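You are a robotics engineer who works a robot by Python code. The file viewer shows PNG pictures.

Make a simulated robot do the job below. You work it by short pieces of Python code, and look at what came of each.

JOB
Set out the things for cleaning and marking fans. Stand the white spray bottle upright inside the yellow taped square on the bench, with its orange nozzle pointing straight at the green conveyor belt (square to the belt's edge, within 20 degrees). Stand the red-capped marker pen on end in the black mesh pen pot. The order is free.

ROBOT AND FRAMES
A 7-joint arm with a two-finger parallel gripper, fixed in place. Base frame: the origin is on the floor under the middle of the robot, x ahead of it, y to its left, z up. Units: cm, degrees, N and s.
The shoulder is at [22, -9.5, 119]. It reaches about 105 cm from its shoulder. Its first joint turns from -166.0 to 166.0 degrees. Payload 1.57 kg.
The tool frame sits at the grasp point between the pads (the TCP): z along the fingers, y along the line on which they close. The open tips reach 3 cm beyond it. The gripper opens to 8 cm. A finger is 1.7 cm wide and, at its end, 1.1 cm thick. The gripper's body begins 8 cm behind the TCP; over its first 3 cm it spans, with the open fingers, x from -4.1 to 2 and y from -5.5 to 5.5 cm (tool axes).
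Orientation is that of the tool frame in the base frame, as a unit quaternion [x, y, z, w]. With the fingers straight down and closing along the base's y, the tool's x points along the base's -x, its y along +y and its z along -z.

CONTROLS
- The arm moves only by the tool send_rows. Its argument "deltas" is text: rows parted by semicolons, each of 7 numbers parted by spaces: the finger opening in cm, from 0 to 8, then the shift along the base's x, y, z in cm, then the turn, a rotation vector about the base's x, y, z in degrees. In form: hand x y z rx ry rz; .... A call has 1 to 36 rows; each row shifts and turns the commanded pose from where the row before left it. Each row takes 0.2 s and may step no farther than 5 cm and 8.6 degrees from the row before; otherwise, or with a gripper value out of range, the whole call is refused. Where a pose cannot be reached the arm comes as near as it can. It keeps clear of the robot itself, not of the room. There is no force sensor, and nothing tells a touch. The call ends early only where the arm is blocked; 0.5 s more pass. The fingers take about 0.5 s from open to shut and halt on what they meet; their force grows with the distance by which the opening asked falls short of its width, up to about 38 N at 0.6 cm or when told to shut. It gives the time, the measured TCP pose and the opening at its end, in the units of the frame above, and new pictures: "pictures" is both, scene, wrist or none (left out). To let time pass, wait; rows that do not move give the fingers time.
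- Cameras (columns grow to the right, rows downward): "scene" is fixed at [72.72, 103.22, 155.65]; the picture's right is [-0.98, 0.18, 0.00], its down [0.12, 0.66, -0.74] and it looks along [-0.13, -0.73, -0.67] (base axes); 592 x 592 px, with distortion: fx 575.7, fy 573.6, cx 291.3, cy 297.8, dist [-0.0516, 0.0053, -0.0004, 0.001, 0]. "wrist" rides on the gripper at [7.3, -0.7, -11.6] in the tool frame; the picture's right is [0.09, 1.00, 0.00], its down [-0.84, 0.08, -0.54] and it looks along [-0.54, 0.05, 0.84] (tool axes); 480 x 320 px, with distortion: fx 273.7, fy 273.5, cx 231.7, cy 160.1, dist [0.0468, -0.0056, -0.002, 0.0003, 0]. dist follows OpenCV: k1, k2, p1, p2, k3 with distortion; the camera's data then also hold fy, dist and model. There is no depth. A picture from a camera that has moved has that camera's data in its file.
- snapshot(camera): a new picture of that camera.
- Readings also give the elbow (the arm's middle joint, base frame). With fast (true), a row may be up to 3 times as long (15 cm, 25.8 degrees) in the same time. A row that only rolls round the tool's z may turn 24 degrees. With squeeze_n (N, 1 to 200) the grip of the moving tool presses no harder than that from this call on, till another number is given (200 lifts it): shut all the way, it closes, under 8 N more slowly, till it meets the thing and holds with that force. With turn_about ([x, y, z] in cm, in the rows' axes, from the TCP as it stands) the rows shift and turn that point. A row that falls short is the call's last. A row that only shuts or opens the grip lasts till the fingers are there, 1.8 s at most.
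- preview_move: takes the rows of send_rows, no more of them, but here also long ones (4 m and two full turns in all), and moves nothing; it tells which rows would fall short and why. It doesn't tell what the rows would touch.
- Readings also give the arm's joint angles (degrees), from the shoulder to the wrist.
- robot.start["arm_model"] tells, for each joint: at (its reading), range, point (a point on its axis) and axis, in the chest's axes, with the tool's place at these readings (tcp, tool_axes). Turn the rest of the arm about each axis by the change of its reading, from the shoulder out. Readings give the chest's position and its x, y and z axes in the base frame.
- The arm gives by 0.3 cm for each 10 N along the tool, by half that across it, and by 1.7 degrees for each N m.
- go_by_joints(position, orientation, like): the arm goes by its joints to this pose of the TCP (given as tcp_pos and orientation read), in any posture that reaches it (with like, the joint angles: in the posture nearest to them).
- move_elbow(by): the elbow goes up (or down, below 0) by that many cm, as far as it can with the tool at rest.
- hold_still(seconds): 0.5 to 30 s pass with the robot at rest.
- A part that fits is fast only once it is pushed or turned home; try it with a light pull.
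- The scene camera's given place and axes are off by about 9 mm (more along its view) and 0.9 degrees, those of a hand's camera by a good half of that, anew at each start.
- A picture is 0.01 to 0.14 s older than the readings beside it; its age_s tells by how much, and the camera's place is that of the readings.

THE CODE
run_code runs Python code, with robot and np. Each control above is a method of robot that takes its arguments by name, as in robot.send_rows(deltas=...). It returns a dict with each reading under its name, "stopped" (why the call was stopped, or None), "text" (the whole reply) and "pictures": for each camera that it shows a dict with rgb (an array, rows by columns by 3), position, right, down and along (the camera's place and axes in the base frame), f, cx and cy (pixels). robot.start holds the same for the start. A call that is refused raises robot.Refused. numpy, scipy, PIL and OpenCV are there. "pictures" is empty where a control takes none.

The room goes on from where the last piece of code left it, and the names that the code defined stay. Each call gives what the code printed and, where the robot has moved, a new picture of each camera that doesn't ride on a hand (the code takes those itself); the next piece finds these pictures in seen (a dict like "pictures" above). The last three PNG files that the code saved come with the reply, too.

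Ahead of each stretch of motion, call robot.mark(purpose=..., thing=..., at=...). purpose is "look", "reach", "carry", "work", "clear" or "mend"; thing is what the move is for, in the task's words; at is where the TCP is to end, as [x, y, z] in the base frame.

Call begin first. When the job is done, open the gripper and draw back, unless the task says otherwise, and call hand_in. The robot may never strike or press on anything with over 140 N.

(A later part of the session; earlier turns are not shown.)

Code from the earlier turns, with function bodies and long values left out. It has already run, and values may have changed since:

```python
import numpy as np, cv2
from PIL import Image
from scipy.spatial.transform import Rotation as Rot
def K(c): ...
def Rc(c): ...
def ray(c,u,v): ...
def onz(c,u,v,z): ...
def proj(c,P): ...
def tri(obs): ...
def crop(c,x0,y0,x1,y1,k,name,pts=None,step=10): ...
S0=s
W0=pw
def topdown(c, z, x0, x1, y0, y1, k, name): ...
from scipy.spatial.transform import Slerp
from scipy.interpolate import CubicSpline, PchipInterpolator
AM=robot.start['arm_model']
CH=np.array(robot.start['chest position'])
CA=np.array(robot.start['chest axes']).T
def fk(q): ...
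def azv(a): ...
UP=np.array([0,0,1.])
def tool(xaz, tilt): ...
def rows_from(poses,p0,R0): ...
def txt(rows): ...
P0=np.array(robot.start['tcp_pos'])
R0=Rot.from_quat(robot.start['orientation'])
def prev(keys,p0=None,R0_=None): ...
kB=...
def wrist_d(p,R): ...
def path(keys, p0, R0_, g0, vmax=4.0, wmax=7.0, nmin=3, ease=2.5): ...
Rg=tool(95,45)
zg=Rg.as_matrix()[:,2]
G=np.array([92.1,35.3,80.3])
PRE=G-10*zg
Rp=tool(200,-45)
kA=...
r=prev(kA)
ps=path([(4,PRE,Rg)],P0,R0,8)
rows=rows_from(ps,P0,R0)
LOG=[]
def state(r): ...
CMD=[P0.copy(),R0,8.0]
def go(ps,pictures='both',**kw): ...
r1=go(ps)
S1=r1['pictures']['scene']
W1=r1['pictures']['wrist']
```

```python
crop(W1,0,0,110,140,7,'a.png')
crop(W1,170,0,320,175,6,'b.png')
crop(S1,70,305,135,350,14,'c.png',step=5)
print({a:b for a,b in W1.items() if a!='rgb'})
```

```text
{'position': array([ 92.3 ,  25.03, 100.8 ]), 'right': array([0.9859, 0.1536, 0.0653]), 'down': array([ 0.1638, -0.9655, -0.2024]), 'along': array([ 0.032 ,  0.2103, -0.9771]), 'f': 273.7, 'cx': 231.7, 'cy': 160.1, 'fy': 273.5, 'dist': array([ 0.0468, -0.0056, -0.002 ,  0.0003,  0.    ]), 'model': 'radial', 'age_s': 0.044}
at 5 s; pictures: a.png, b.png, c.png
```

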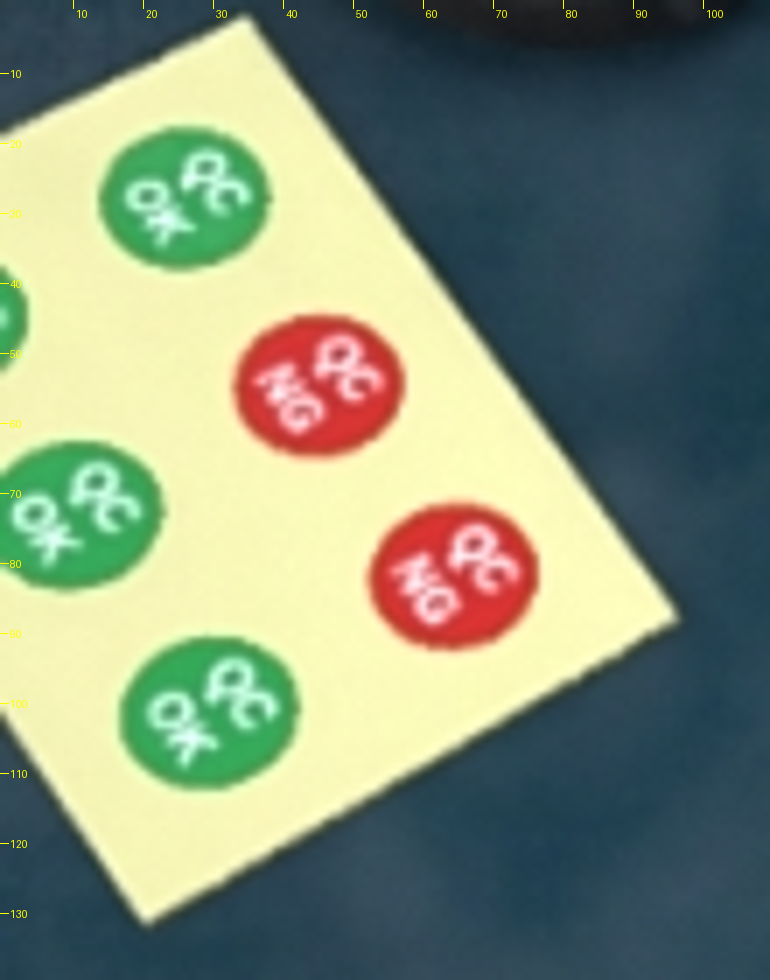

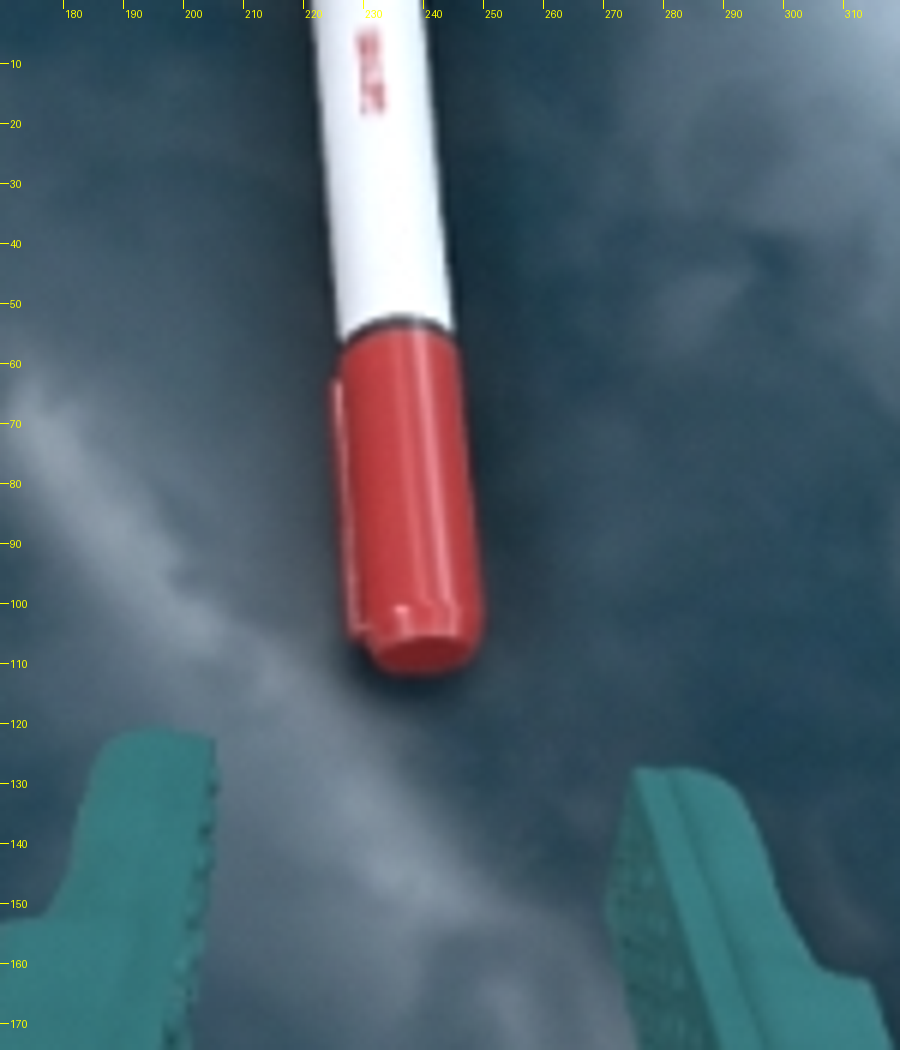

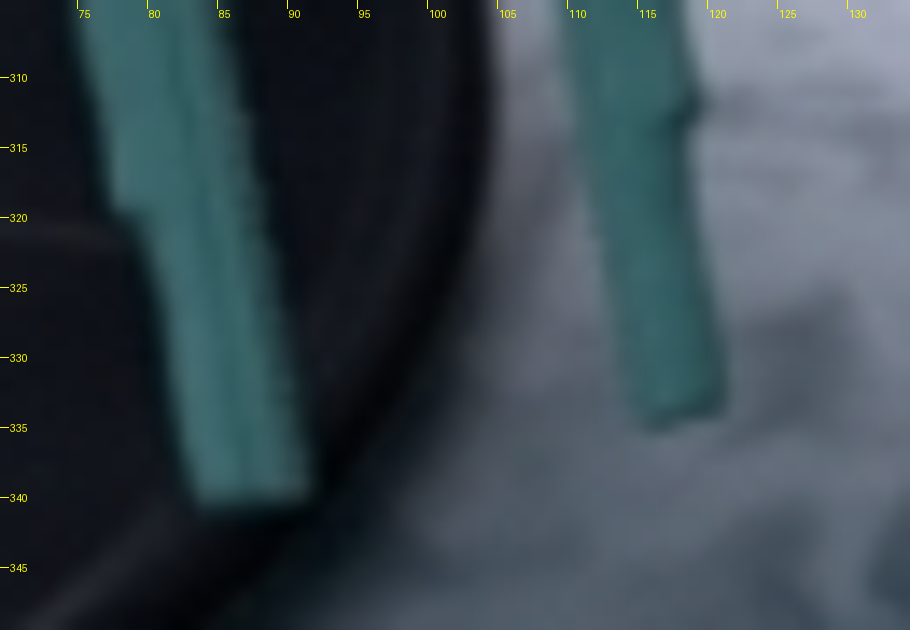

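```python
from scipy.optimize import least_squares
def adj(c,d):
    # d: shift (cm) and turn (deg) in the camera's own axes
    R=Rc(c);U,_,Vt=np.linalg.svd(R);R=U@Vt
    c2=dict(c);c2['position']=np.array(c['position'],float)+R.T@d[:3]
    R2=Rot.from_rotvec(np.radians(d[3:6])).as_matrix().T@R
    c2['right'],c2['down'],c2['along']=R2;return c2
# tool pose from the wrist camera's data (finer than the quaternion)
RT0=R0.as_matrix();MR=RT0.T@Rc(W0).T;MP=RT0.T@(W0['position']-P0)
print(MP,MR.T)
VIEWS={'S':S0,'W0':W0,'W1':W1}
TP={'0':state(robot.start),'1':state(r1)}
OBS={ # name: {view:(u,v)}, flat
'A':{'S':(209.2,351.0),'W0':(222.0,221.2),'W1':(20.2,132.0)},
'B':{'S':(252.5,374.6),'W0':(255.8,200.0)},
'C':{'W0':(274.5,217.6),'W1':(34.7,1.2)},
'D':{'S':(183.3,375.0),'W0':(241,237.2),'W1':(96.7,88.0)},
'sq1':{'S':(291.7,378.5),'W0':(270.2,175.8)},'sq2':{'S':(236.3,439.8),'W0':(309.8,217.6)},
'g1':{'S':(210.3,361.7),'W0':(233.2,221.9),'W1':(29.4,101.2)},
'g3':{'S':(237,376.7),'W0':(254.3,209.2)},
'g4':{'S':(225.7,388.3),'W0':(262.9,217.1),'W1':(25.9,27.8)},
'r2':{'S':(211.8,380.5),'W0':(252.3,223.3),'W1':(45.1,54.6)},
'r1':{'W0':(242,229.1),'W1':(64.3,81.7)}}
OBS3={'potbot':{'S':(211.2,422.5),'W0':(291.2,228.8)},'pottop':{'S':(205.7,388.3),'W0':(299.7,261.5)},
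'ridge':{'S':(383.5,325.3),'W0':(458,264.5)},'text':{'S':(118.9,417.2),'W1':(231,11.5)}}
# finger tip points (tool frame) : view, pose, point, uv
FING=[('W0','0',(.85,-4,3),(171,119)),('W0','0',(-.85,-4,3),(172,146)),('W0','0',(.85,4,3),(308,130)),('W0','0',(-.85,4,3),(302,156)),
('W1','1',(.85,-2,3),(205.3,122.3)),('W1','1',(.85,2,3),(275.3,127.3)),('W1','1',(-.85,2,3),(270,153)),
('S','0',(0,-4,3),(426.3,168.2)),('S','0',(0,5.0,3),(447.7,197.5)),
('S','1',(.85,2.55,3),(86.0,340.7)),('S','1',(.85,-2.55,3),(117.7,334.8))]
def solveBA(verbose=True):
    wv=[v for v in VIEWS if v!='S'];n2=list(OBS);n3=list(OBS3)
    x0=[np.zeros(12),np.zeros(6*len(wv)),[77.7]]
    for n in n2: x0.append(tri([(VIEWS[v],*uv) for v,uv in OBS[n].items()])[0][:2])
    for n in n3: x0.append(tri([(VIEWS[v],*uv) for v,uv in OBS3[n].items()])[0])
    x0=np.concatenate(x0)
    def unpack(x):
        cams={'S':adj(VIEWS['S'],x[:6])};rig={}
        for i,v in enumerate(wv): rig[v]=adj(VIEWS[v],x[6:12]);cams[v]=adj(rig[v],x[12+6*i:18+6*i])
        k=12+6*len(wv);z=x[k];k+=1;pts={}
        for n in n2: pts[n]=np.r_[x[k:k+2],z];k+=2
        for n in n3: pts[n]=x[k:k+3];k+=3
        return cams,rig,pts,z
    def res(x):
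        cams,rig,pts,z=unpack(x);r=[x[:3]/[.5,.5,.8],x[3:6]/.55,x[6:9]/.35,x[9:12]/.35]
        for i in range(len(wv)): r.append(x[12+6*i:18+6*i]/[.06,.06,.06,.12,.12,.12])
        for n,o in {**OBS,**OBS3}.items():
            for v,uv in o.items(): r.append((proj(cams[v],pts[n])[0]-uv)/(.4 if n in OBS else .7))
        for v,t,p,uv in FING:
            P=TP[t][0]+TP[t][1].apply(p);r.append((proj(cams['S'] if v=='S' else rig[v],P)[0]-uv)/(.8 if v=='S' else 1.5))
        return np.concatenate(r)
    o=least_squares(res,x0);cams,rig,pts,z=unpack(o.x)
    sd=np.sqrt(np.diag(np.linalg.inv(o.jac.T@o.jac)))
    if verbose:
        print('cost',o.cost,'n',len(o.fun)-len(o.x));print('scene',o.x[:6].round(2),'wrist',o.x[6:12].round(2));print('z',z,'+-',sd[12+6*len(wv)])
        print('finger res',o.fun[-2*len(FING):].round(1))
        for n in pts: print(n,pts[n].round(2))
    return o.x,cams,pts,z
X,CAM,PTS,ZB=solveBA()
```

```text
[  7.15495143  -0.83571505 -11.62571505] [[ 8.96064376e-02  9.95981206e-01  9.81206438e-04]
 [-8.37673247e-01  7.59237268e-02 -5.40976273e-01]
 [-5.38879848e-01  4.77240202e-02  8.41124020e-01]]
cost 33.55759700032112 n 57
scene [ 0.35 -0.2  -0.65  0.19 -0.08  0.14] wrist [-0.43 -0.58 -0.31 -0.18  0.02  0.07]
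z 77.79639904274062 +- 0.10761961294464407
finger res [ 2.6  0.4  2.4 -0.6  2.1  0.3  1.6 -0.7 -1.8 -0.3 -3.3  0.1 -2.9 -0.7
  0.7  0.   0.1 -0.3  1.5 -0.9 -0.3 -0.5]
A [74.75 29.74 77.8 ]
B [67.55 36.79 77.8 ]
C [72.54 41.83 77.8 ]
D [79.7  34.74 77.8 ]
sq1 [60.83 38.89 77.8 ]
sq2 [71.85 49.91 77.8 ]
g1 [74.69 32.47 77.8 ]
g3 [70.31 36.81 77.8 ]
g4 [72.54 39.1  77.8 ]
r2 [74.75 36.93 77.8 ]
r1 [76.94 34.77 77.8 ]
potbot [75.51 46.17 78.17]
pottop [75.5  46.27 87.14]
ridge [ 51.7   54.38 104.45]
text [90.25 43.4  79.47]
at 5 s; pictures: none, as the robot has not moved
```

```python
for t,W,r in (('0',W0,robot.start),('1',W1,r1)):
    p,R=TP[t];RT=R.as_matrix()
    print((RT.T@(W['position']-p)).round(2),(RT.T@Rc(W).T).T.round(4).tolist())
    pf,Rf,_=fk(r['joint angles']);print(' fk',pf.round(2),p, np.degrees((Rot.from_matrix(Rf)*R.inv()).as_rotvec()).round(2))
for i in range(3):
    w=robot.snapshot(camera='wrist');print(w['text'],w['pictures']['wrist']['position'])
```

```text
[  7.15  -0.84 -11.63] [[0.0896, 0.996, 0.001], [-0.8377, 0.0759, -0.541], [-0.5389, 0.0477, 0.8411]]
 fk [ 35.71  28.94 112.31] [ 35.78  29.05 112.22] [-0.04 -0.1  -0.04]
[  7.2   -0.42 -11.71] [[0.093, 0.9956, 0.0025], [-0.8372, 0.0795, -0.541], [-0.5388, 0.0483, 0.841]]
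 fk [92.49 28.16 87.63] [92.48 28.15 87.41] [0.08 0.06 0.21]
taken [ 92.3   25.03 100.8 ]
taken [ 92.3   25.03 100.8 ]
taken [ 92.3   25.03 100.8 ]
at 5 s; pictures: none, as the robot has not moved
```

```python
MP=np.array([7.27,-0.68,-11.62]);M=np.array([[0.091,0.9958,0.002],[-0.8375,0.0777,-0.541],[-0.5388,0.048,0.841]]);U,_,Vt=np.linalg.svd(M);MRt=U@Vt # rows: cam axes in tool
def camat(p,R):
    c=dict(W0);c['position']=p+R.apply(MP);c['right'],c['down'],c['along']=R.apply(MRt);return c
def toolfromcam(W):
    U,_,Vt=np.linalg.svd(Rc(W));R=Rot.from_matrix((U@Vt).T@MRt);return W['position']-R.apply(MP),R
RD={'W0':(robot.start,W0),'W1':(r1,W1)}
FING=[(v,'W'+t,p,uv) for v,t,p,uv in FING]
def best(r,W):
    p,R=state(r);p2,R2=toolfromcam(W);return (p+p2)/2,Rot.concatenate([R,R2]).mean()
def solveBA(verbose=True):
    wv=list(RD);n2=list(OBS);n3=list(OBS3);B={v:best(*RD[v]) for v in wv}
    V={'S':S0,**{v:RD[v][1] for v in wv}}
    x0=[np.zeros(12),np.zeros(6*len(wv)),[77.7]]
    for n in n2: x0.append(tri([(V[v],*uv) for v,uv in OBS[n].items()])[0][:2])
    for n in n3: x0.append(tri([(V[v],*uv) for v,uv in OBS3[n].items()])[0])
    x0=np.concatenate(x0)
    def unpack(x):
        cams={'S':adj(S0,x[:6])};T={}
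        for i,v in enumerate(wv):
            d=x[12+6*i:18+6*i];T[v]=(B[v][0]+d[:3],Rot.from_rotvec(np.radians(d[3:]))*B[v][1]);cams[v]=adj(camat(*T[v]),x[6:12])
        k=12+6*len(wv);z=x[k];k+=1;pts={}
        for n in n2: pts[n]=np.r_[x[k:k+2],z];k+=2
        for n in n3: pts[n]=x[k:k+3];k+=3
        return cams,T,pts,z
    def res(x):
        cams,T,pts,z=unpack(x);r=[x[:3]/[.5,.5,.8],x[3:6]/.55,x[6:9]/.35,x[9:12]/.35]
        for i in range(len(wv)): r.append(x[12+6*i:18+6*i]/[.1,.1,.1,.12,.12,.12])
        for n,o in {**OBS,**OBS3}.items():
            for v,uv in o.items(): r.append((proj(cams[v],pts[n])[0]-uv)/(.4 if n in OBS else .7))
        for v,t,p,uv in FING:
            P=T[t][0]+T[t][1].apply(p);r.append((proj(cams[v],P)[0]-uv)/(.8 if v=='S' else 1.5))
        return np.concatenate(r)
    o=least_squares(res,x0);cams,T,pts,z=unpack(o.x)
    sd=np.sqrt(np.diag(np.linalg.inv(o.jac.T@o.jac)))
    if verbose:
        print('cost',o.cost,'n',len(o.fun)-len(o.x));print('scene',o.x[:6].round(2),'wrist',o.x[6:12].round(2));print('z',z,'+-',sd[12+6*len(wv)])
        print('finger res',o.fun[-2*len(FING):].round(1))
        for n in pts: print(n,pts[n].round(2))
        for v in T: print(v,T[v][0].round(2))
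    return o.x,cams,pts,z,T
X,CAM,PTS,ZB,T=solveBA()
zc=ZB+0.92
for n,uv in {'capend':(240,108.5),'join':(235.5,57),'top':(230.7,0),'l':(226,55),'r':(245,54),'capl':(226,80),'capr':(247.6,80)}.items(): print(n,onz(CAM['W1'],*uv,zc).round(2))
for n,uv in {'capend':(109.7,381),'tail':(124.3,442.5)}.items(): print(n,onz(CAM['S'],*uv,zc).round(2))
```

```text
cost 10.86073505208483 n 57
scene [ 0.34 -0.21 -0.5   0.21 -0.11  0.12] wrist [-0.38 -0.47 -0.29 -0.16 -0.08  0.18]
z 77.88100882886563 +- 0.12992577906651948
finger res [ 0.5  0.2  0.5 -0.8 -0.1  0.2 -0.5 -0.9  0.7 -0.1 -0.7  0.3 -0.3 -0.5
  0.6  0.1 -0.  -0.3  1.  -0.9 -0.7 -0.5]
A [74.77 29.74 77.88]
B [67.6  36.77 77.88]
C [72.6  41.79 77.88]
D [79.71 34.71 77.88]
sq1 [60.89 38.88 77.88]
sq2 [71.88 49.87 77.88]
g1 [74.72 32.46 77.88]
g3 [70.35 36.79 77.88]
g4 [72.59 39.07 77.88]
r2 [74.79 36.9  77.88]
r1 [76.96 34.74 77.88]
potbot [75.55 46.13 78.25]
pottop [75.52 46.24 87.2 ]
ridge [ 51.77  54.36 104.5 ]
text [90.24 43.33 79.5 ]
W0 [ 35.9   29.01 112.23]
W1 [92.57 28.06 87.4 ]
capend [92.37 34.73 78.8 ]
join [91.26 39.48 78.8 ]
top [89.96 45.08 78.8 ]
l [90.39 39.51 78.8 ]
r [92.06 39.93 78.8 ]
capl [90.76 37.13 78.8 ]
capr [92.65 37.48 78.8 ]
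capend [92.35 34.63 78.8 ]
tail [89.44 47.94 78.8 ]
at 5 s; pictures: none, as the robot has not moved
```

```python
OFF=T['W1'][0]-CMD[0];print(OFF)
Rg=tool(97,45)
G=np.array([91.67,37.63,80.83])-1.52*azv(97)
print(G,wrist_d(G,Rg))
ps=path([(4,G-OFF,Rg)],CMD[0],CMD[1],4,vmax=2.2,ease=2.5)
print(len(ps),robot.preview_move(deltas=txt(rows_from(ps,CMD[0],CMD[1])))['text'])
robot.mark(purpose='reach',thing='red-capped marker pen',at=[round(float(v),1) for v in G])
r2=go(ps)
S2=r2['pictures']['scene'];W2=r2['pictures']['wrist']
crop(W2,0,0,480,320,2,'a.png',step=20)
crop(S2,70,330,170,460,8,'b.png')
print(best(r2,W2)[0])
```

```text
[-0.14922296 -0.19434834  0.02870462]
[91.8552414  36.12132985 80.83      ] 80.86389155382481
8 every row is in reach
time: 7.4
tcp_pos: [91.89, 36.33, 80.78]
orientation: [0.614, 0.691, 0.252, -0.287]
grip_width: 3.98
joint angles: [-22.3, 89.9, 1.3, 33.8, 35.0, 65.9, 56.4]
elbow: [62.48, 7.24, 114.95]
joints allow a turn about the tool's z of: [120.0, -250.0]
chest position: [22.06, 0.09, 118.93]
chest axes: [[1.0, 0.0001, -0.0012], [-0.0001, 1.0, -0.0002], [0.0012, 0.0002, 1.0]]
err [-0.11  0.01 -0.02] [-0.13  0.22 -0.15]
[91.94270823 36.23917062 80.81942484]
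at 7 s; pictures: scene, a.png, b.png
```

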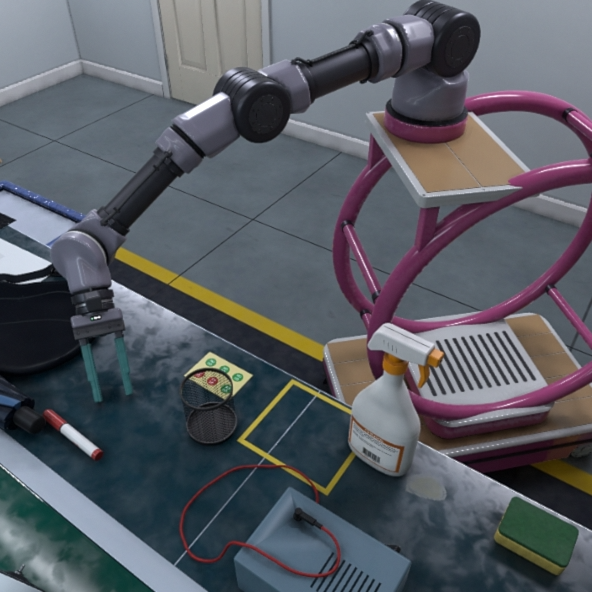

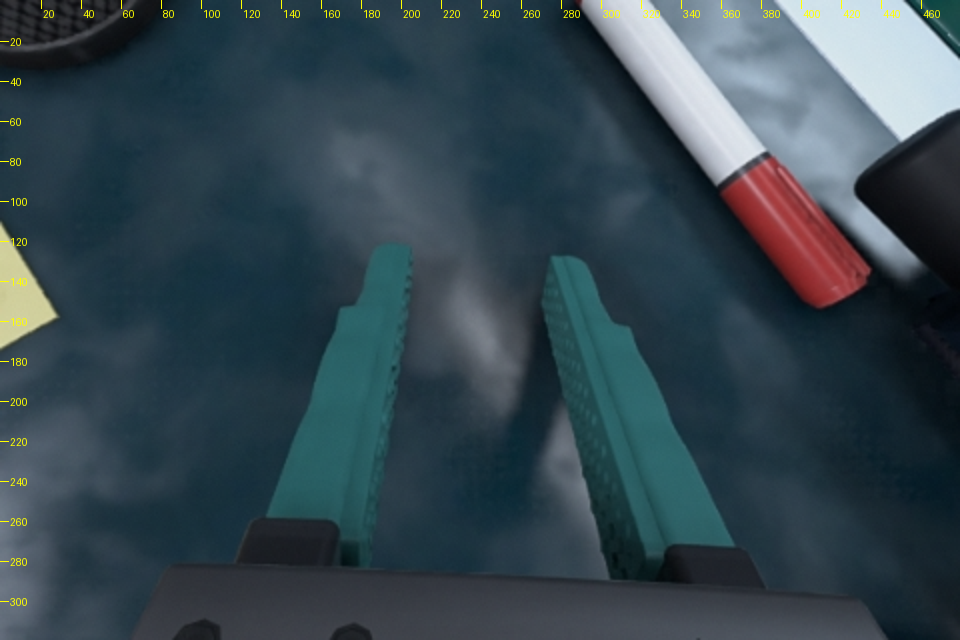

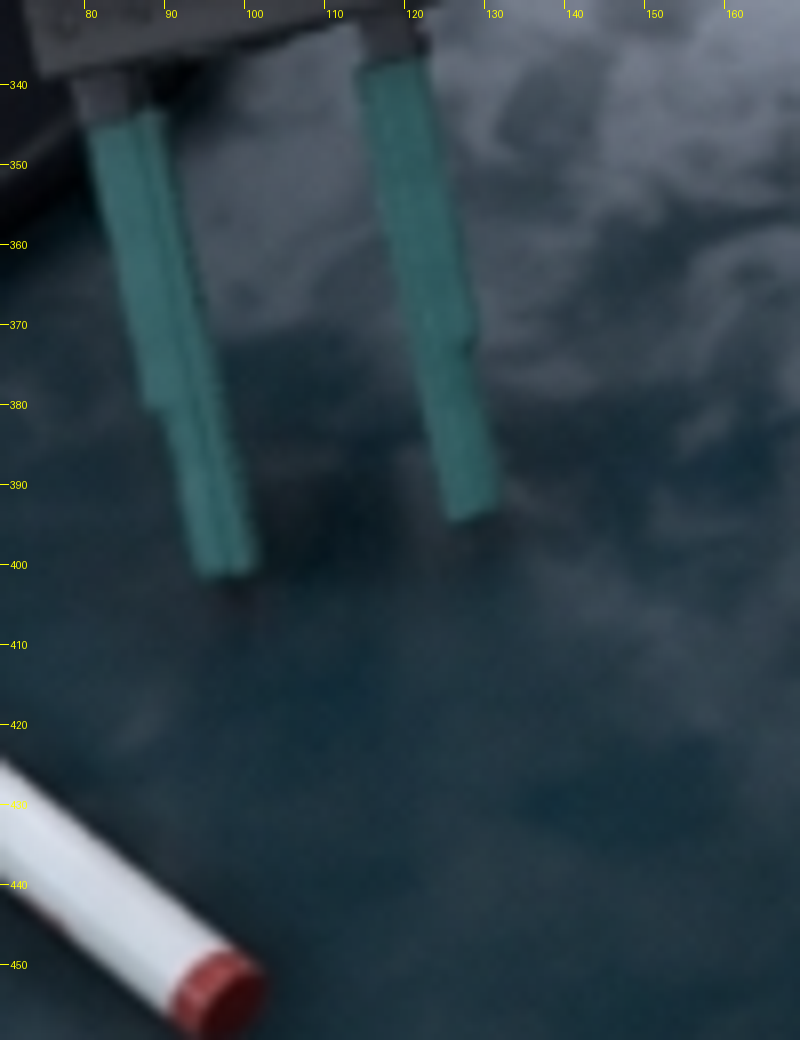

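```python
S2b=robot.snapshot(camera='scene')['pictures']['scene'];W2b=robot.snapshot(camera='wrist')['pictures']['wrist']
crop(S2b,0,360,140,480,7,'a.png')
crop(W2b,260,0,480,200,5,'b.png')
d=np.abs(S2b['rgb'].astype(int)-S0['rgb']).sum(2);Image.fromarray(np.clip(d*2,0,255).astype(np.uint8)).save('c.png')
print(np.abs(W2b['rgb'].astype(int)-W2['rgb']).mean())
```

```text
9.091401909722222
at 7 s; pictures: a.png, b.png, c.png
```

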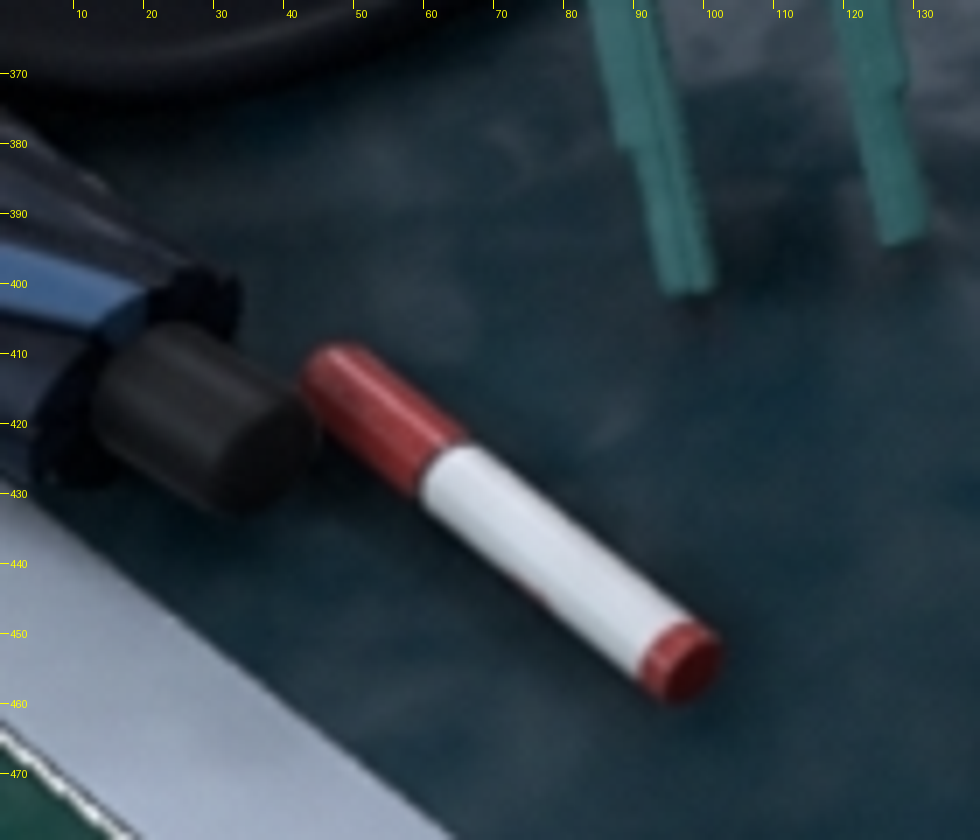

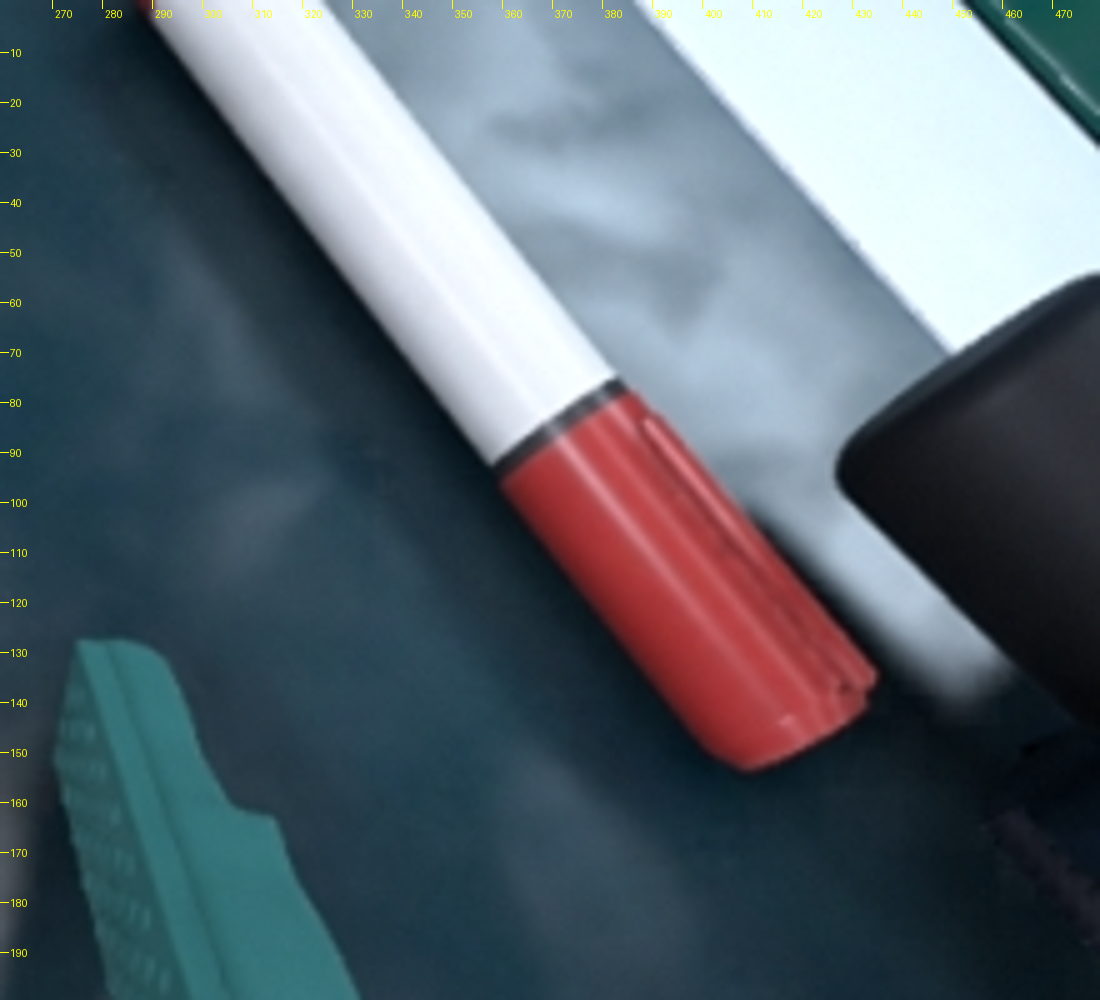

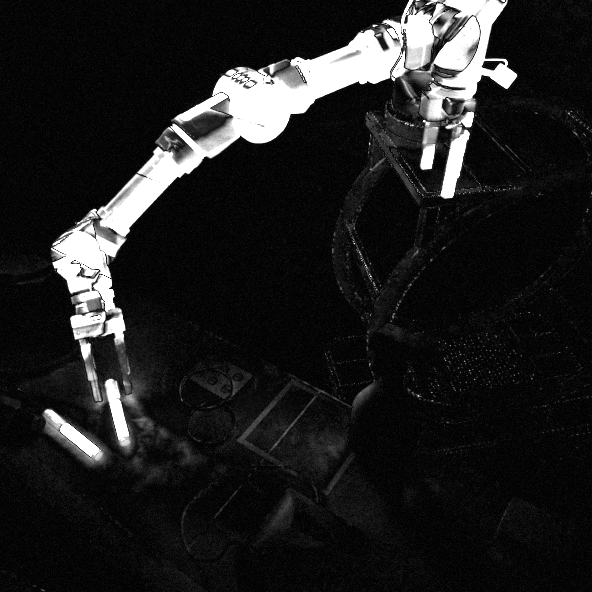

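```python
RD['W2']=(r2,W2)
OBS['D']['W2']=(29.3,158.3)
FING+= [('S','W2',(.85,2.55,3),(96.9,401.6)),('S','W2',(.85,-2.55,3),(128.3,394.2))]
OBS3['join2']={'S':(62.3,426.3),'W2':(371,84.5)}
X,CAM,PTS,ZB,T=solveBA()
zc=ZB+0.88
for n,uv in {'capend':(421,146.5),'join':(371,84.5),'top':(307,0)}.items(): print(n,onz(CAM['W2'],*uv,zc).round(2))
for n,uv in {'capend':(46.5,412.5),'join':(62.3,426.3),'tail':(97.5,454.8)}.items(): print(n,onz(CAM['S'],*uv,zc).round(2))
c=dict(CAM['S']);c['rgb']=S2b['rgb'];topdown(c,zc,65,120,20,70,18,'a.png')
# umbrella handle
print(tri([(CAM['S'],36.5,424),(CAM['W1'],376,24)]))
```

```text
cost 14.790568760968453 n 64
scene [ 0.31 -0.08 -0.49  0.28 -0.1   0.09] wrist [-0.41 -0.44 -0.45 -0.12  0.01  0.21]
z 77.91840965299299 +- 0.1065492424630617
finger res [ 0.9  0.3  0.8 -0.9 -0.6  0.1 -0.9 -1.1  0.9 -0.  -0.9  0.2 -0.5 -0.7
  0.6  0.1 -0.1 -0.4  0.8 -0.8 -0.8 -0.3  0.  -0.9 -1.  -0.4]
A [74.76 29.78 77.92]
B [67.59 36.83 77.92]
C [72.59 41.87 77.92]
D [79.72 34.78 77.92]
sq1 [60.88 38.93 77.92]
sq2 [71.88 49.93 77.92]
g1 [74.71 32.51 77.92]
g3 [70.34 36.84 77.92]
g4 [72.58 39.13 77.92]
r2 [74.78 36.96 77.92]
r1 [76.96 34.8  77.92]
potbot [75.53 46.2  78.3 ]
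pottop [75.53 46.31 87.26]
ridge [ 51.82  54.48 104.58]
text [90.26 43.42 79.54]
join2 [99.31 43.31 78.96]
W0 [ 35.91  29.01 112.22]
W1 [92.59 28.12 87.37]
W2 [91.91 36.19 80.86]
capend [102.76  39.89  78.8 ]
join [99.37 43.42 78.8 ]
top [94.47 48.67 78.8 ]
capend [102.46  39.8   78.8 ]
join [99.53 43.11 78.8 ]
tail [93.49 49.57 78.8 ]
(array([102.89863698,  43.563131  ,  80.80699357]), [0.08, 0.08])
at 7 s; pictures: a.png
```

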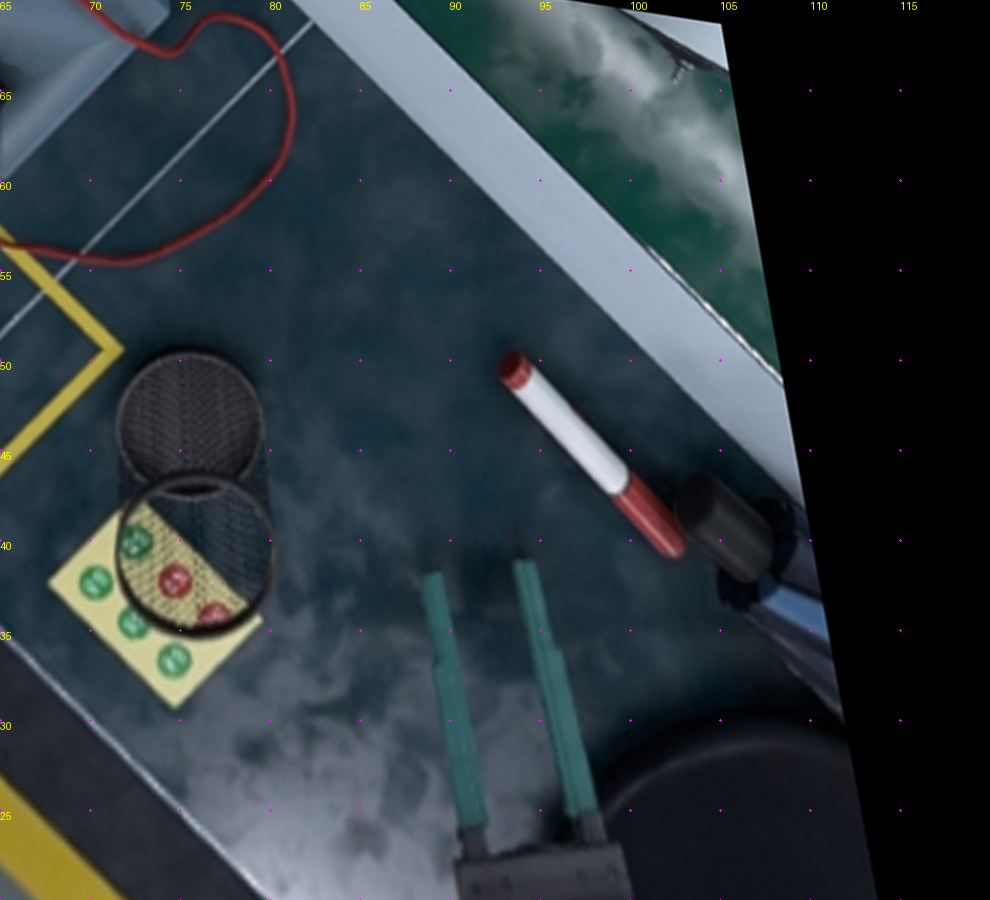

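```python
J=np.array([99.37,43.42,78.82]);AZ=133.2
def leanR(az,phi):
    x=azv(az);z=-UP*np.cos(np.radians(phi))+azv(az-90)*np.sin(np.radians(phi))
    return Rot.from_matrix(np.array([x,np.cross(z,x),z]).T)
for s_ in (1.2,6.0):
    C=J+s_*azv(AZ)
    for phi in (28,30,31,32,33,34,36):
        R=leanR(AZ,phi);z=R.as_matrix()[:,2];F=C-3.0*z
        r=robot.preview_move(deltas=txt(rows_from([(2.4,F-3*z,R),(2.4,F,R)],T['W2'][0],CMD[1])))
        print(s_,phi,round(wrist_d(F,R),2),r['text'])
# barrel width
a=onz(CAM['W2'],358,92.5,78.8);o,d1=ray(CAM['W2'],358,92.5);o,d2=ray(CAM['W2'],382.5,74)
ax=azv(AZ)
for d in (d1,d2):
    n=np.cross(d,ax);n/=np.linalg.norm(n);print('offset',(J-o)@n)
crop(W2b,175,110,325,200,7,'a.png')
```

```text
1.2 28 83.62 would fall short: row 2 (row 2: the arm is stretched; short by 1.8 cm and 0.0 degrees; no clear posture reaches the last pose from here)
1.2 30 82.96 would fall short: row 2 (row 2: the arm is stretched; short by 0.7 cm and 0.0 degrees; no clear posture reaches the last pose from here)
1.2 31 82.64 every row is in reach
1.2 32 82.33 every row is in reach
1.2 33 82.02 every row is in reach
1.2 34 81.72 every row is in reach
1.2 36 81.15 every row is in reach
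6.0 28 83.0 would fall short: row 2 (row 2: the arm is stretched; short by 0.8 cm and 0.0 degrees; no clear posture reaches the last pose from here)
6.0 30 82.34 every row is in reach
6.0 31 82.02 every row is in reach
6.0 32 81.7 every row is in reach
6.0 33 81.39 every row is in reach
6.0 34 81.09 every row is in reach
6.0 36 80.51 every row is in reach
offset 0.8639895172060856
offset -0.8045461012146887
at 7 s; pictures: scene, a.png
```

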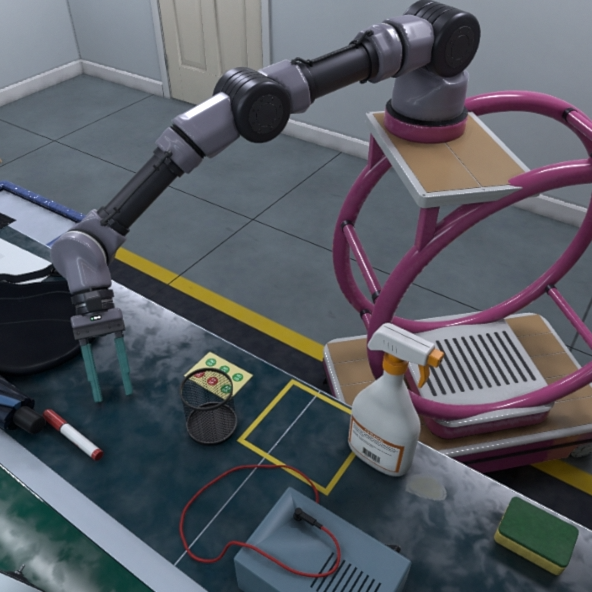

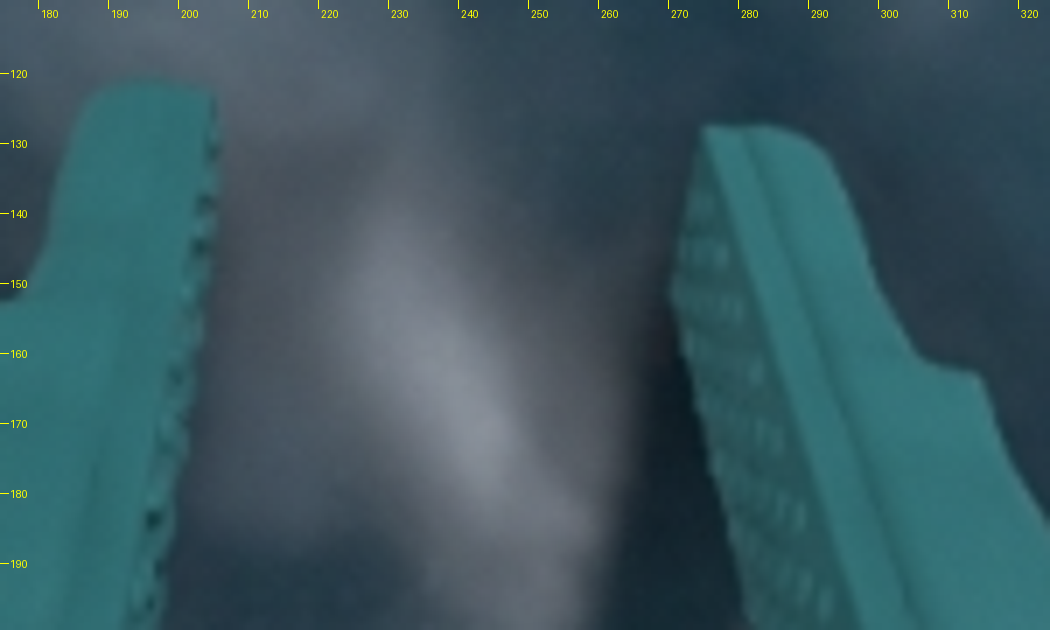

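```python
OFF=T['W2'][0]-CMD[0];print(OFF)
OFF=np.array([-0.08,-0.12,0.04])
Rl=leanR(AZ,34);zl=Rl.as_matrix()[:,2];yl=Rl.as_matrix()[:,1];print(zl,yl)
C=J+1.2*azv(AZ)
PP=C-5.5*zl+0.2*yl
Rm=Slerp([0,1],Rot.concatenate([CMD[1],Rl]))(0.25)
via=np.array([92.4,38.5,81.6])-3*Rm.as_matrix()[:,2]
ps=path([(3.6,via-OFF,Rm),(2.8,PP-OFF,Rl)],CMD[0],CMD[1],4,vmax=1.5,wmax=5.5)
for g,p,R in ps: print(round(g,2),(p+3*R.as_matrix()[:,2]).round(1),round(wrist_d(p,R),1))
print(robot.preview_move(deltas=txt(rows_from(ps,CMD[0],CMD[1])))['text'])
robot.mark(purpose='mend',thing='red-capped marker pen',at=[round(float(v),1) for v in C-3*zl])
r3=go(ps)
S3=r3['pictures']['scene'];W3=r3['pictures']['wrist']
crop(W3,0,0,480,320,2,'a.png',step=20)
crop(S3,20,360,140,480,8,'b.png')
crop(W3,170,20,330,220,5,'c.png')
print(best(r3,W3)[0],PP)
```

```text
[-0.0923917  -0.12750372  0.05650685]
[ 0.40763408  0.38279388 -0.82903757] [0.60434238 0.56751527 0.5591929 ]
3.97 [91.8 38.4 78.9] 80.9
3.9 [91.9 38.4 79.7] 80.5
3.76 [92.1 38.5 80.9] 79.8
3.62 [92.4 38.6 81.6] 79.3
3.52 [92.8 38.8 81.5] 79.0
3.43 [93.2 39.1 81.4] 78.8
3.34 [93.7 39.5 81.4] 78.7
3.24 [94.2 39.9 81.3] 78.7
3.15 [94.9 40.5 81.3] 78.8
3.06 [95.5 41.2 81.2] 79.0
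2.97 [96.3 42.  81.1] 79.3
2.87 [97.1 42.8 81.1] 79.8
2.82 [97.6 43.4 81. ] 80.1
2.8 [97.7 43.6 81. ] 80.2
every row is in reach
time: 11.2
tcp_pos: [96.5, 42.46, 83.6]
orientation: [0.382, 0.877, 0.267, 0.118]
grip_width: 2.85
joint angles: [-38.0, 84.0, -13.4, 39.3, 27.2, 30.1, 52.6]
elbow: [56.86, 16.22, 119.85]
joints allow a turn about the tool's z of: [130.0, -260.0]
chest position: [22.17, 0.12, 118.92]
chest axes: [[1.0, 0.0001, -0.0011], [-0.0001, 1.0, -0.0005], [0.0011, 0.0005, 1.0]]
err [-0.01  0.04  0.15] [-0.17 -0.07 -0.33]
[96.48573691 42.52298188 83.57988435] [96.42742449 42.30289905 83.49154523]
at 11 s; pictures: scene, a.png, b.png, c.png
```

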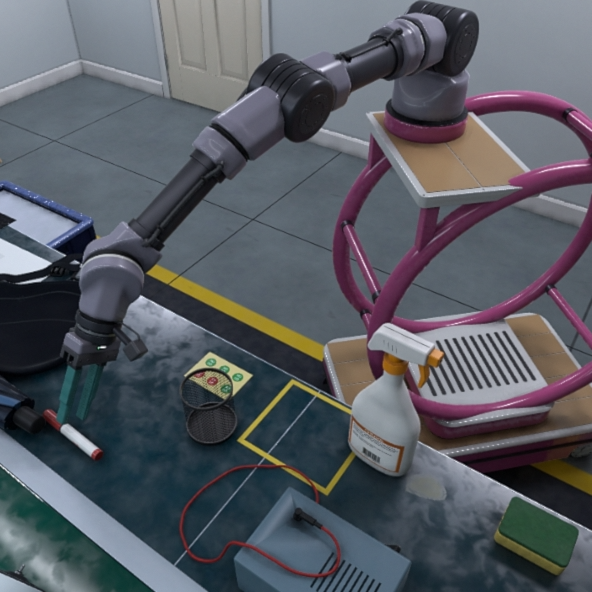

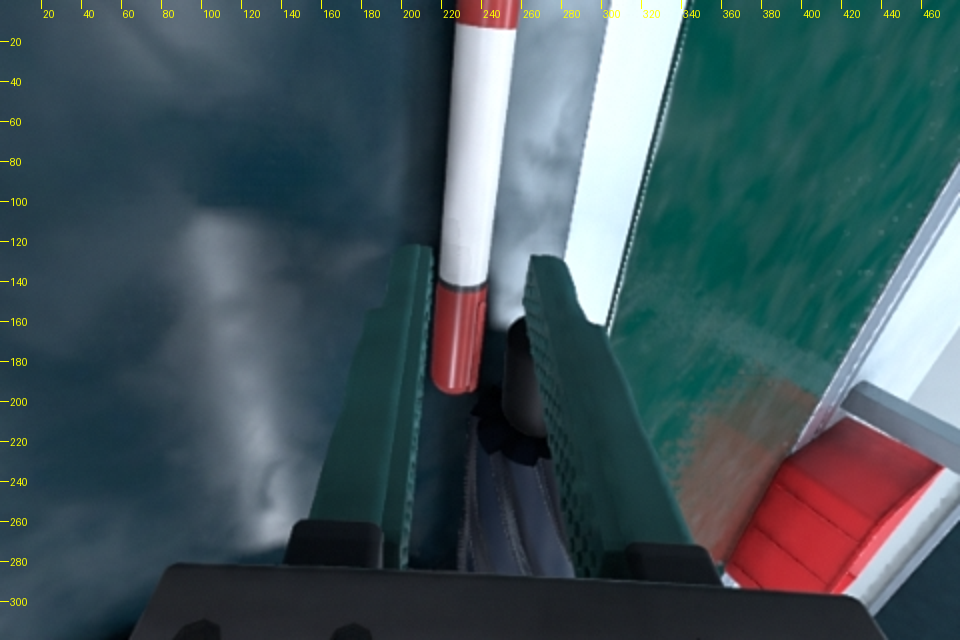

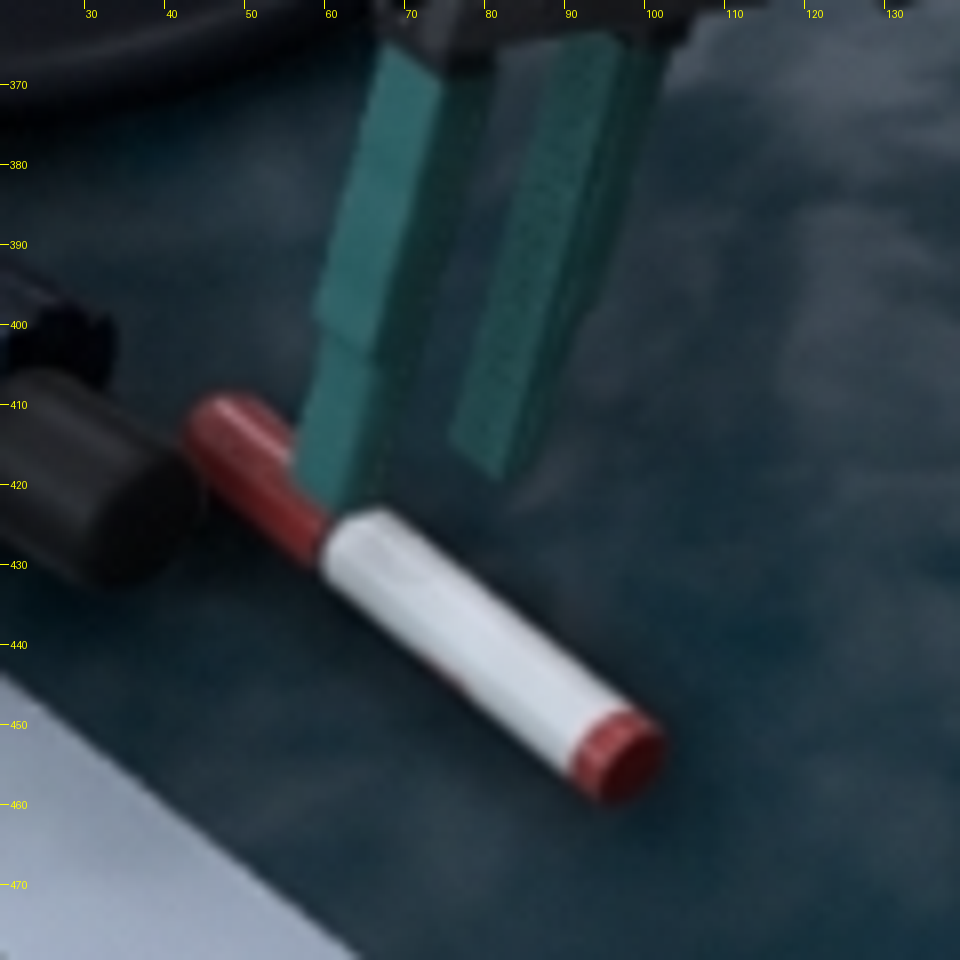

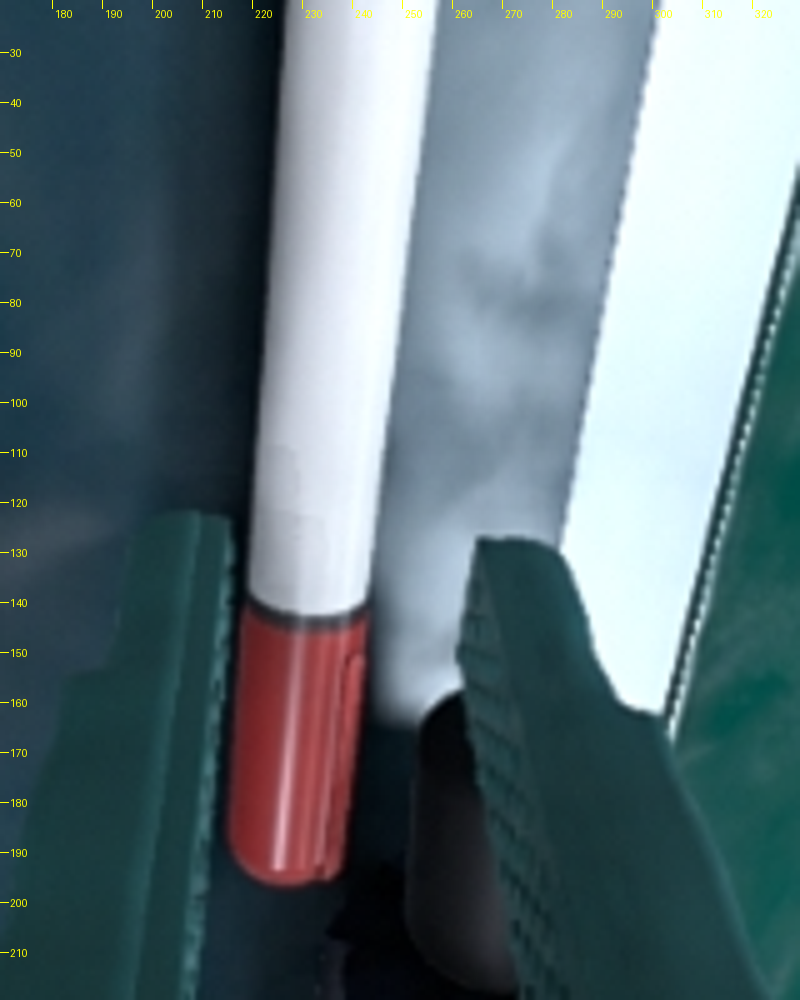

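```python
RD['W3']=(r3,W3)
def edges(W,v,u0,u1):
    g=W['rgb'].astype(float)[v-1:v+2,:,0].mean(0);seg=g[u0:u1];gr=np.gradient(seg)
    def pk(i): a,b,c=gr[i-1:i+2];return u0+i+0.5*(a-c)/(a-2*b+c)
    return pk(int(np.argmax(gr[1:-1]))+1),pk(int(np.argmin(gr[1:-1]))+1)
E=[(v,*edges(W3,v,int(226-(v-30)*0.063-4),int(256.3-(v-30)*0.122+5))) for v in range(20,136,10)]
print(np.round(E,1))
OBS3['join2']['W3']=(230.8,140.3)
FING+=[('S','W3',(-.85,-1.41,3),(75.5,414.3)),('S','W3',(.85,-1.41,3),(81.7,419.7)),('W3','W3',(.85,-1.41,3),(216,123)),('W3','W3',(.85,1.41,3),(265,126.7)),('W3','W3',(-.85,1.41,3),(261,152))]
X,CAM,PTS,ZB,T=solveBA()
# fit the barrel as a cylinder to its silhouettes in W2, W3 and the scene
sil=[('W3',u,v) for v,a,b in E for u in (a,b)]+[('W2',358,92.5),('W2',382.5,74),('W2',290.5,5),('W2',328.5,5)]
def cyl(x):
    c=np.array([x[0],x[1],x[2]]);ax=azv(x[3]);r=[]
    for v,u,w in sil:
        o,d=ray(CAM[v],u,w);n=np.cross(d,ax);n/=np.linalg.norm(n);r.append((abs((c-o)@n)-x[4])/(0.04 if v=='W3' else 0.02))
    r.append((c-PTS['join2'])@ax/0.01)
    return np.array(r)
o=least_squares(cyl,[*PTS['join2'],133.2,.83]);print(o.x.round(2),o.cost)
Jn=o.x[:3];p,R=T['W3'];print('join in tool',R.inv().apply(Jn-p).round(2),'axis',R.inv().apply(azv(o.x[3])).round(3))
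```

```text
[[ 20.  227.  257. ]
 [ 30.  226.3 255.9]
 [ 40.  225.5 254.7]
 [ 50.  224.9 253.5]
 [ 60.  224.2 252.2]
 [ 70.  223.7 250.9]
 [ 80.  223.1 249.9]
 [ 90.  222.4 248.7]
 [100.  221.5 247.4]
 [110.  220.9 246.1]
 [120.  220.2 245. ]
 [130.  219.5 243.8]]
cost 17.467738034433207 n 76
scene [ 0.23 -0.14 -0.62  0.24 -0.07  0.13] wrist [-0.42 -0.45 -0.43 -0.16  0.03  0.28]
z 77.90206208144623 +- 0.0965180905222038
finger res [ 0.9  0.3  0.8 -0.8 -0.6  0.1 -0.9 -1.1  0.9  0.  -0.9  0.2 -0.5 -0.7
  0.6  0.1 -0.1 -0.4  1.1 -0.8 -0.7 -0.4  0.3 -1.  -0.8 -0.5 -1.   0.4
 -0.4  0.2  0.4  0.1 -0.6  0.1 -0.7 -0.5]
A [74.82 29.79 77.9 ]
B [67.65 36.85 77.9 ]
C [72.66 41.88 77.9 ]
D [79.78 34.78 77.9 ]
sq1 [60.93 38.96 77.9 ]
sq2 [71.95 49.96 77.9 ]
g1 [74.77 32.52 77.9 ]
g3 [70.4  36.86 77.9 ]
g4 [72.64 39.15 77.9 ]
r2 [74.85 36.97 77.9 ]
r1 [77.02 34.81 77.9 ]
potbot [75.61 46.22 78.29]
pottop [75.6  46.32 87.25]
ridge [ 51.86  54.5  104.58]
text [90.33 43.41 79.53]
join2 [99.37 43.27 78.94]
W0 [ 35.91  29.01 112.22]
W1 [92.64 28.11 87.38]
W2 [91.97 36.17 80.85]
W3 [96.37 42.55 83.58]
[ 99.65  43.53  78.43 133.55   0.86] 2.3227007857972923
join in tool [-1.49 -0.34  5.99] axis [ 1.    -0.007 -0.009]
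at 11 s; pictures: none, as the robot has not moved
```

```python
g=(S2b['rgb'].astype(float)[...,1]+S2['rgb'].astype(float)[...,1]+S3['rgb'].astype(float)[...,1])/3
ss=[]
for u in (72,75,78,81,84,87):
    vc=int(round(426.3+(u-62.3)*0.8));v0=vc-11;seg=g[v0:vc+12,u];gr=np.gradient(seg)
    def pk(i): a,b,c=gr[i-1:i+2];return v0+i+0.5*(a-c)/(a-2*b+c)
    a,b=pk(int(np.argmax(gr[1:-1]))+1),pk(int(np.argmin(gr[1:-1]))+1);print(u,round(a,2),round(b,2));ss+=[('S',u,a),('S',u,b)]
sil+=ss
o=least_squares(cyl,[*PTS['join2'],133.2,.83]);print(o.x.round(2),o.cost)
Jn=o.x[:3];p,R=T['W3'];print('join in tool',R.inv().apply(Jn-p).round(2),'axis',R.inv().apply(azv(o.x[3])).round(3))
tips=[p+R.apply([x,y,3]) for x in(-.85,.85) for y in(-1.41,1.41,-2.4,2.4)]
crop(S3,45,395,105,445,16,'a.png',pts=proj(CAM['S'],tips),step=5)
```

```text
72 426.52 441.16
75 429.1 443.3
78 431.36 446.03
81 434.08 448.72
84 436.25 451.14
87 438.71 453.72
[ 99.41  43.31  78.82 133.16   0.85] 13.414896481674283
join in tool [-1.5  -0.39  5.49] axis [ 1.    -0.002 -0.005]
at 11 s; pictures: a.png
```

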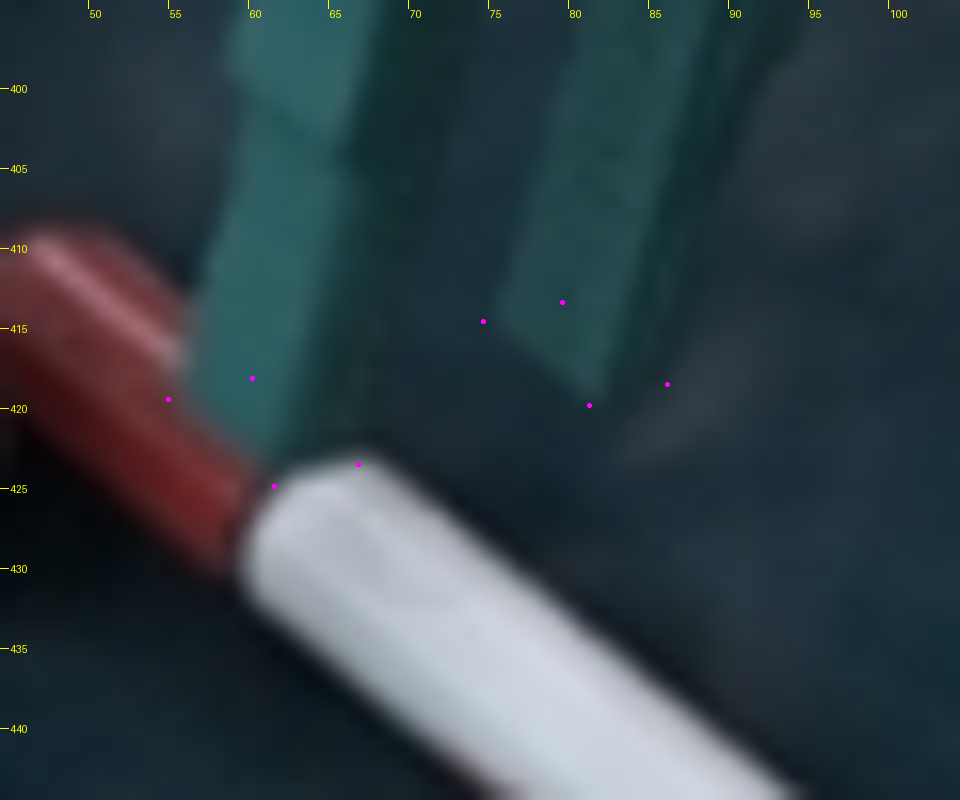

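```python
p1=CMD[0]+Rl.apply([-0.3,-0.22,2.3])
ps=path([(2.3,p1,Rl)],CMD[0],CMD[1],2.8,vmax=0.5,ease=2)
ps=[(2.3,p,R) for g,p,R in ps]
print(len(ps),wrist_d(p1+OFF,Rl),robot.preview_move(deltas=txt(rows_from(ps,CMD[0],CMD[1])))['text'])
r4=go(ps)
S4=r4['pictures']['scene'];W4=r4['pictures']['wrist']
crop(S4,30,385,120,470,10,'b.png')
crop(W4,170,20,330,220,5,'c.png')
print(best(r4,W4)[0],T['W3'][0]+Rl.apply([-0.3,-0.22,2.3]))
```

```text
7 81.61364195934122 every row is in reach
time: 12.9
tcp_pos: [97.28, 42.91, 81.73]
orientation: [0.381, 0.878, 0.267, 0.115]
grip_width: 2.3
joint angles: [-37.5, 90.0, -16.3, 28.9, 25.2, 35.2, 55.3]
elbow: [57.51, 16.03, 115.04]
joints allow a turn about the tool's z of: [120.0, -250.0]
chest position: [22.14, 0.1, 118.92]
chest axes: [[1.0, 0.0, -0.0009], [0.0, 1.0, -0.0003], [0.0009, 0.0003, 1.0]]
err [-0.24 -0.05  0.31] [-0.08  0.21 -0.09]
[97.41673725 42.91578798 81.68475799] [97.38420919 43.08237139 81.55095956]
at 13 s; pictures: scene, b.png, c.png
```

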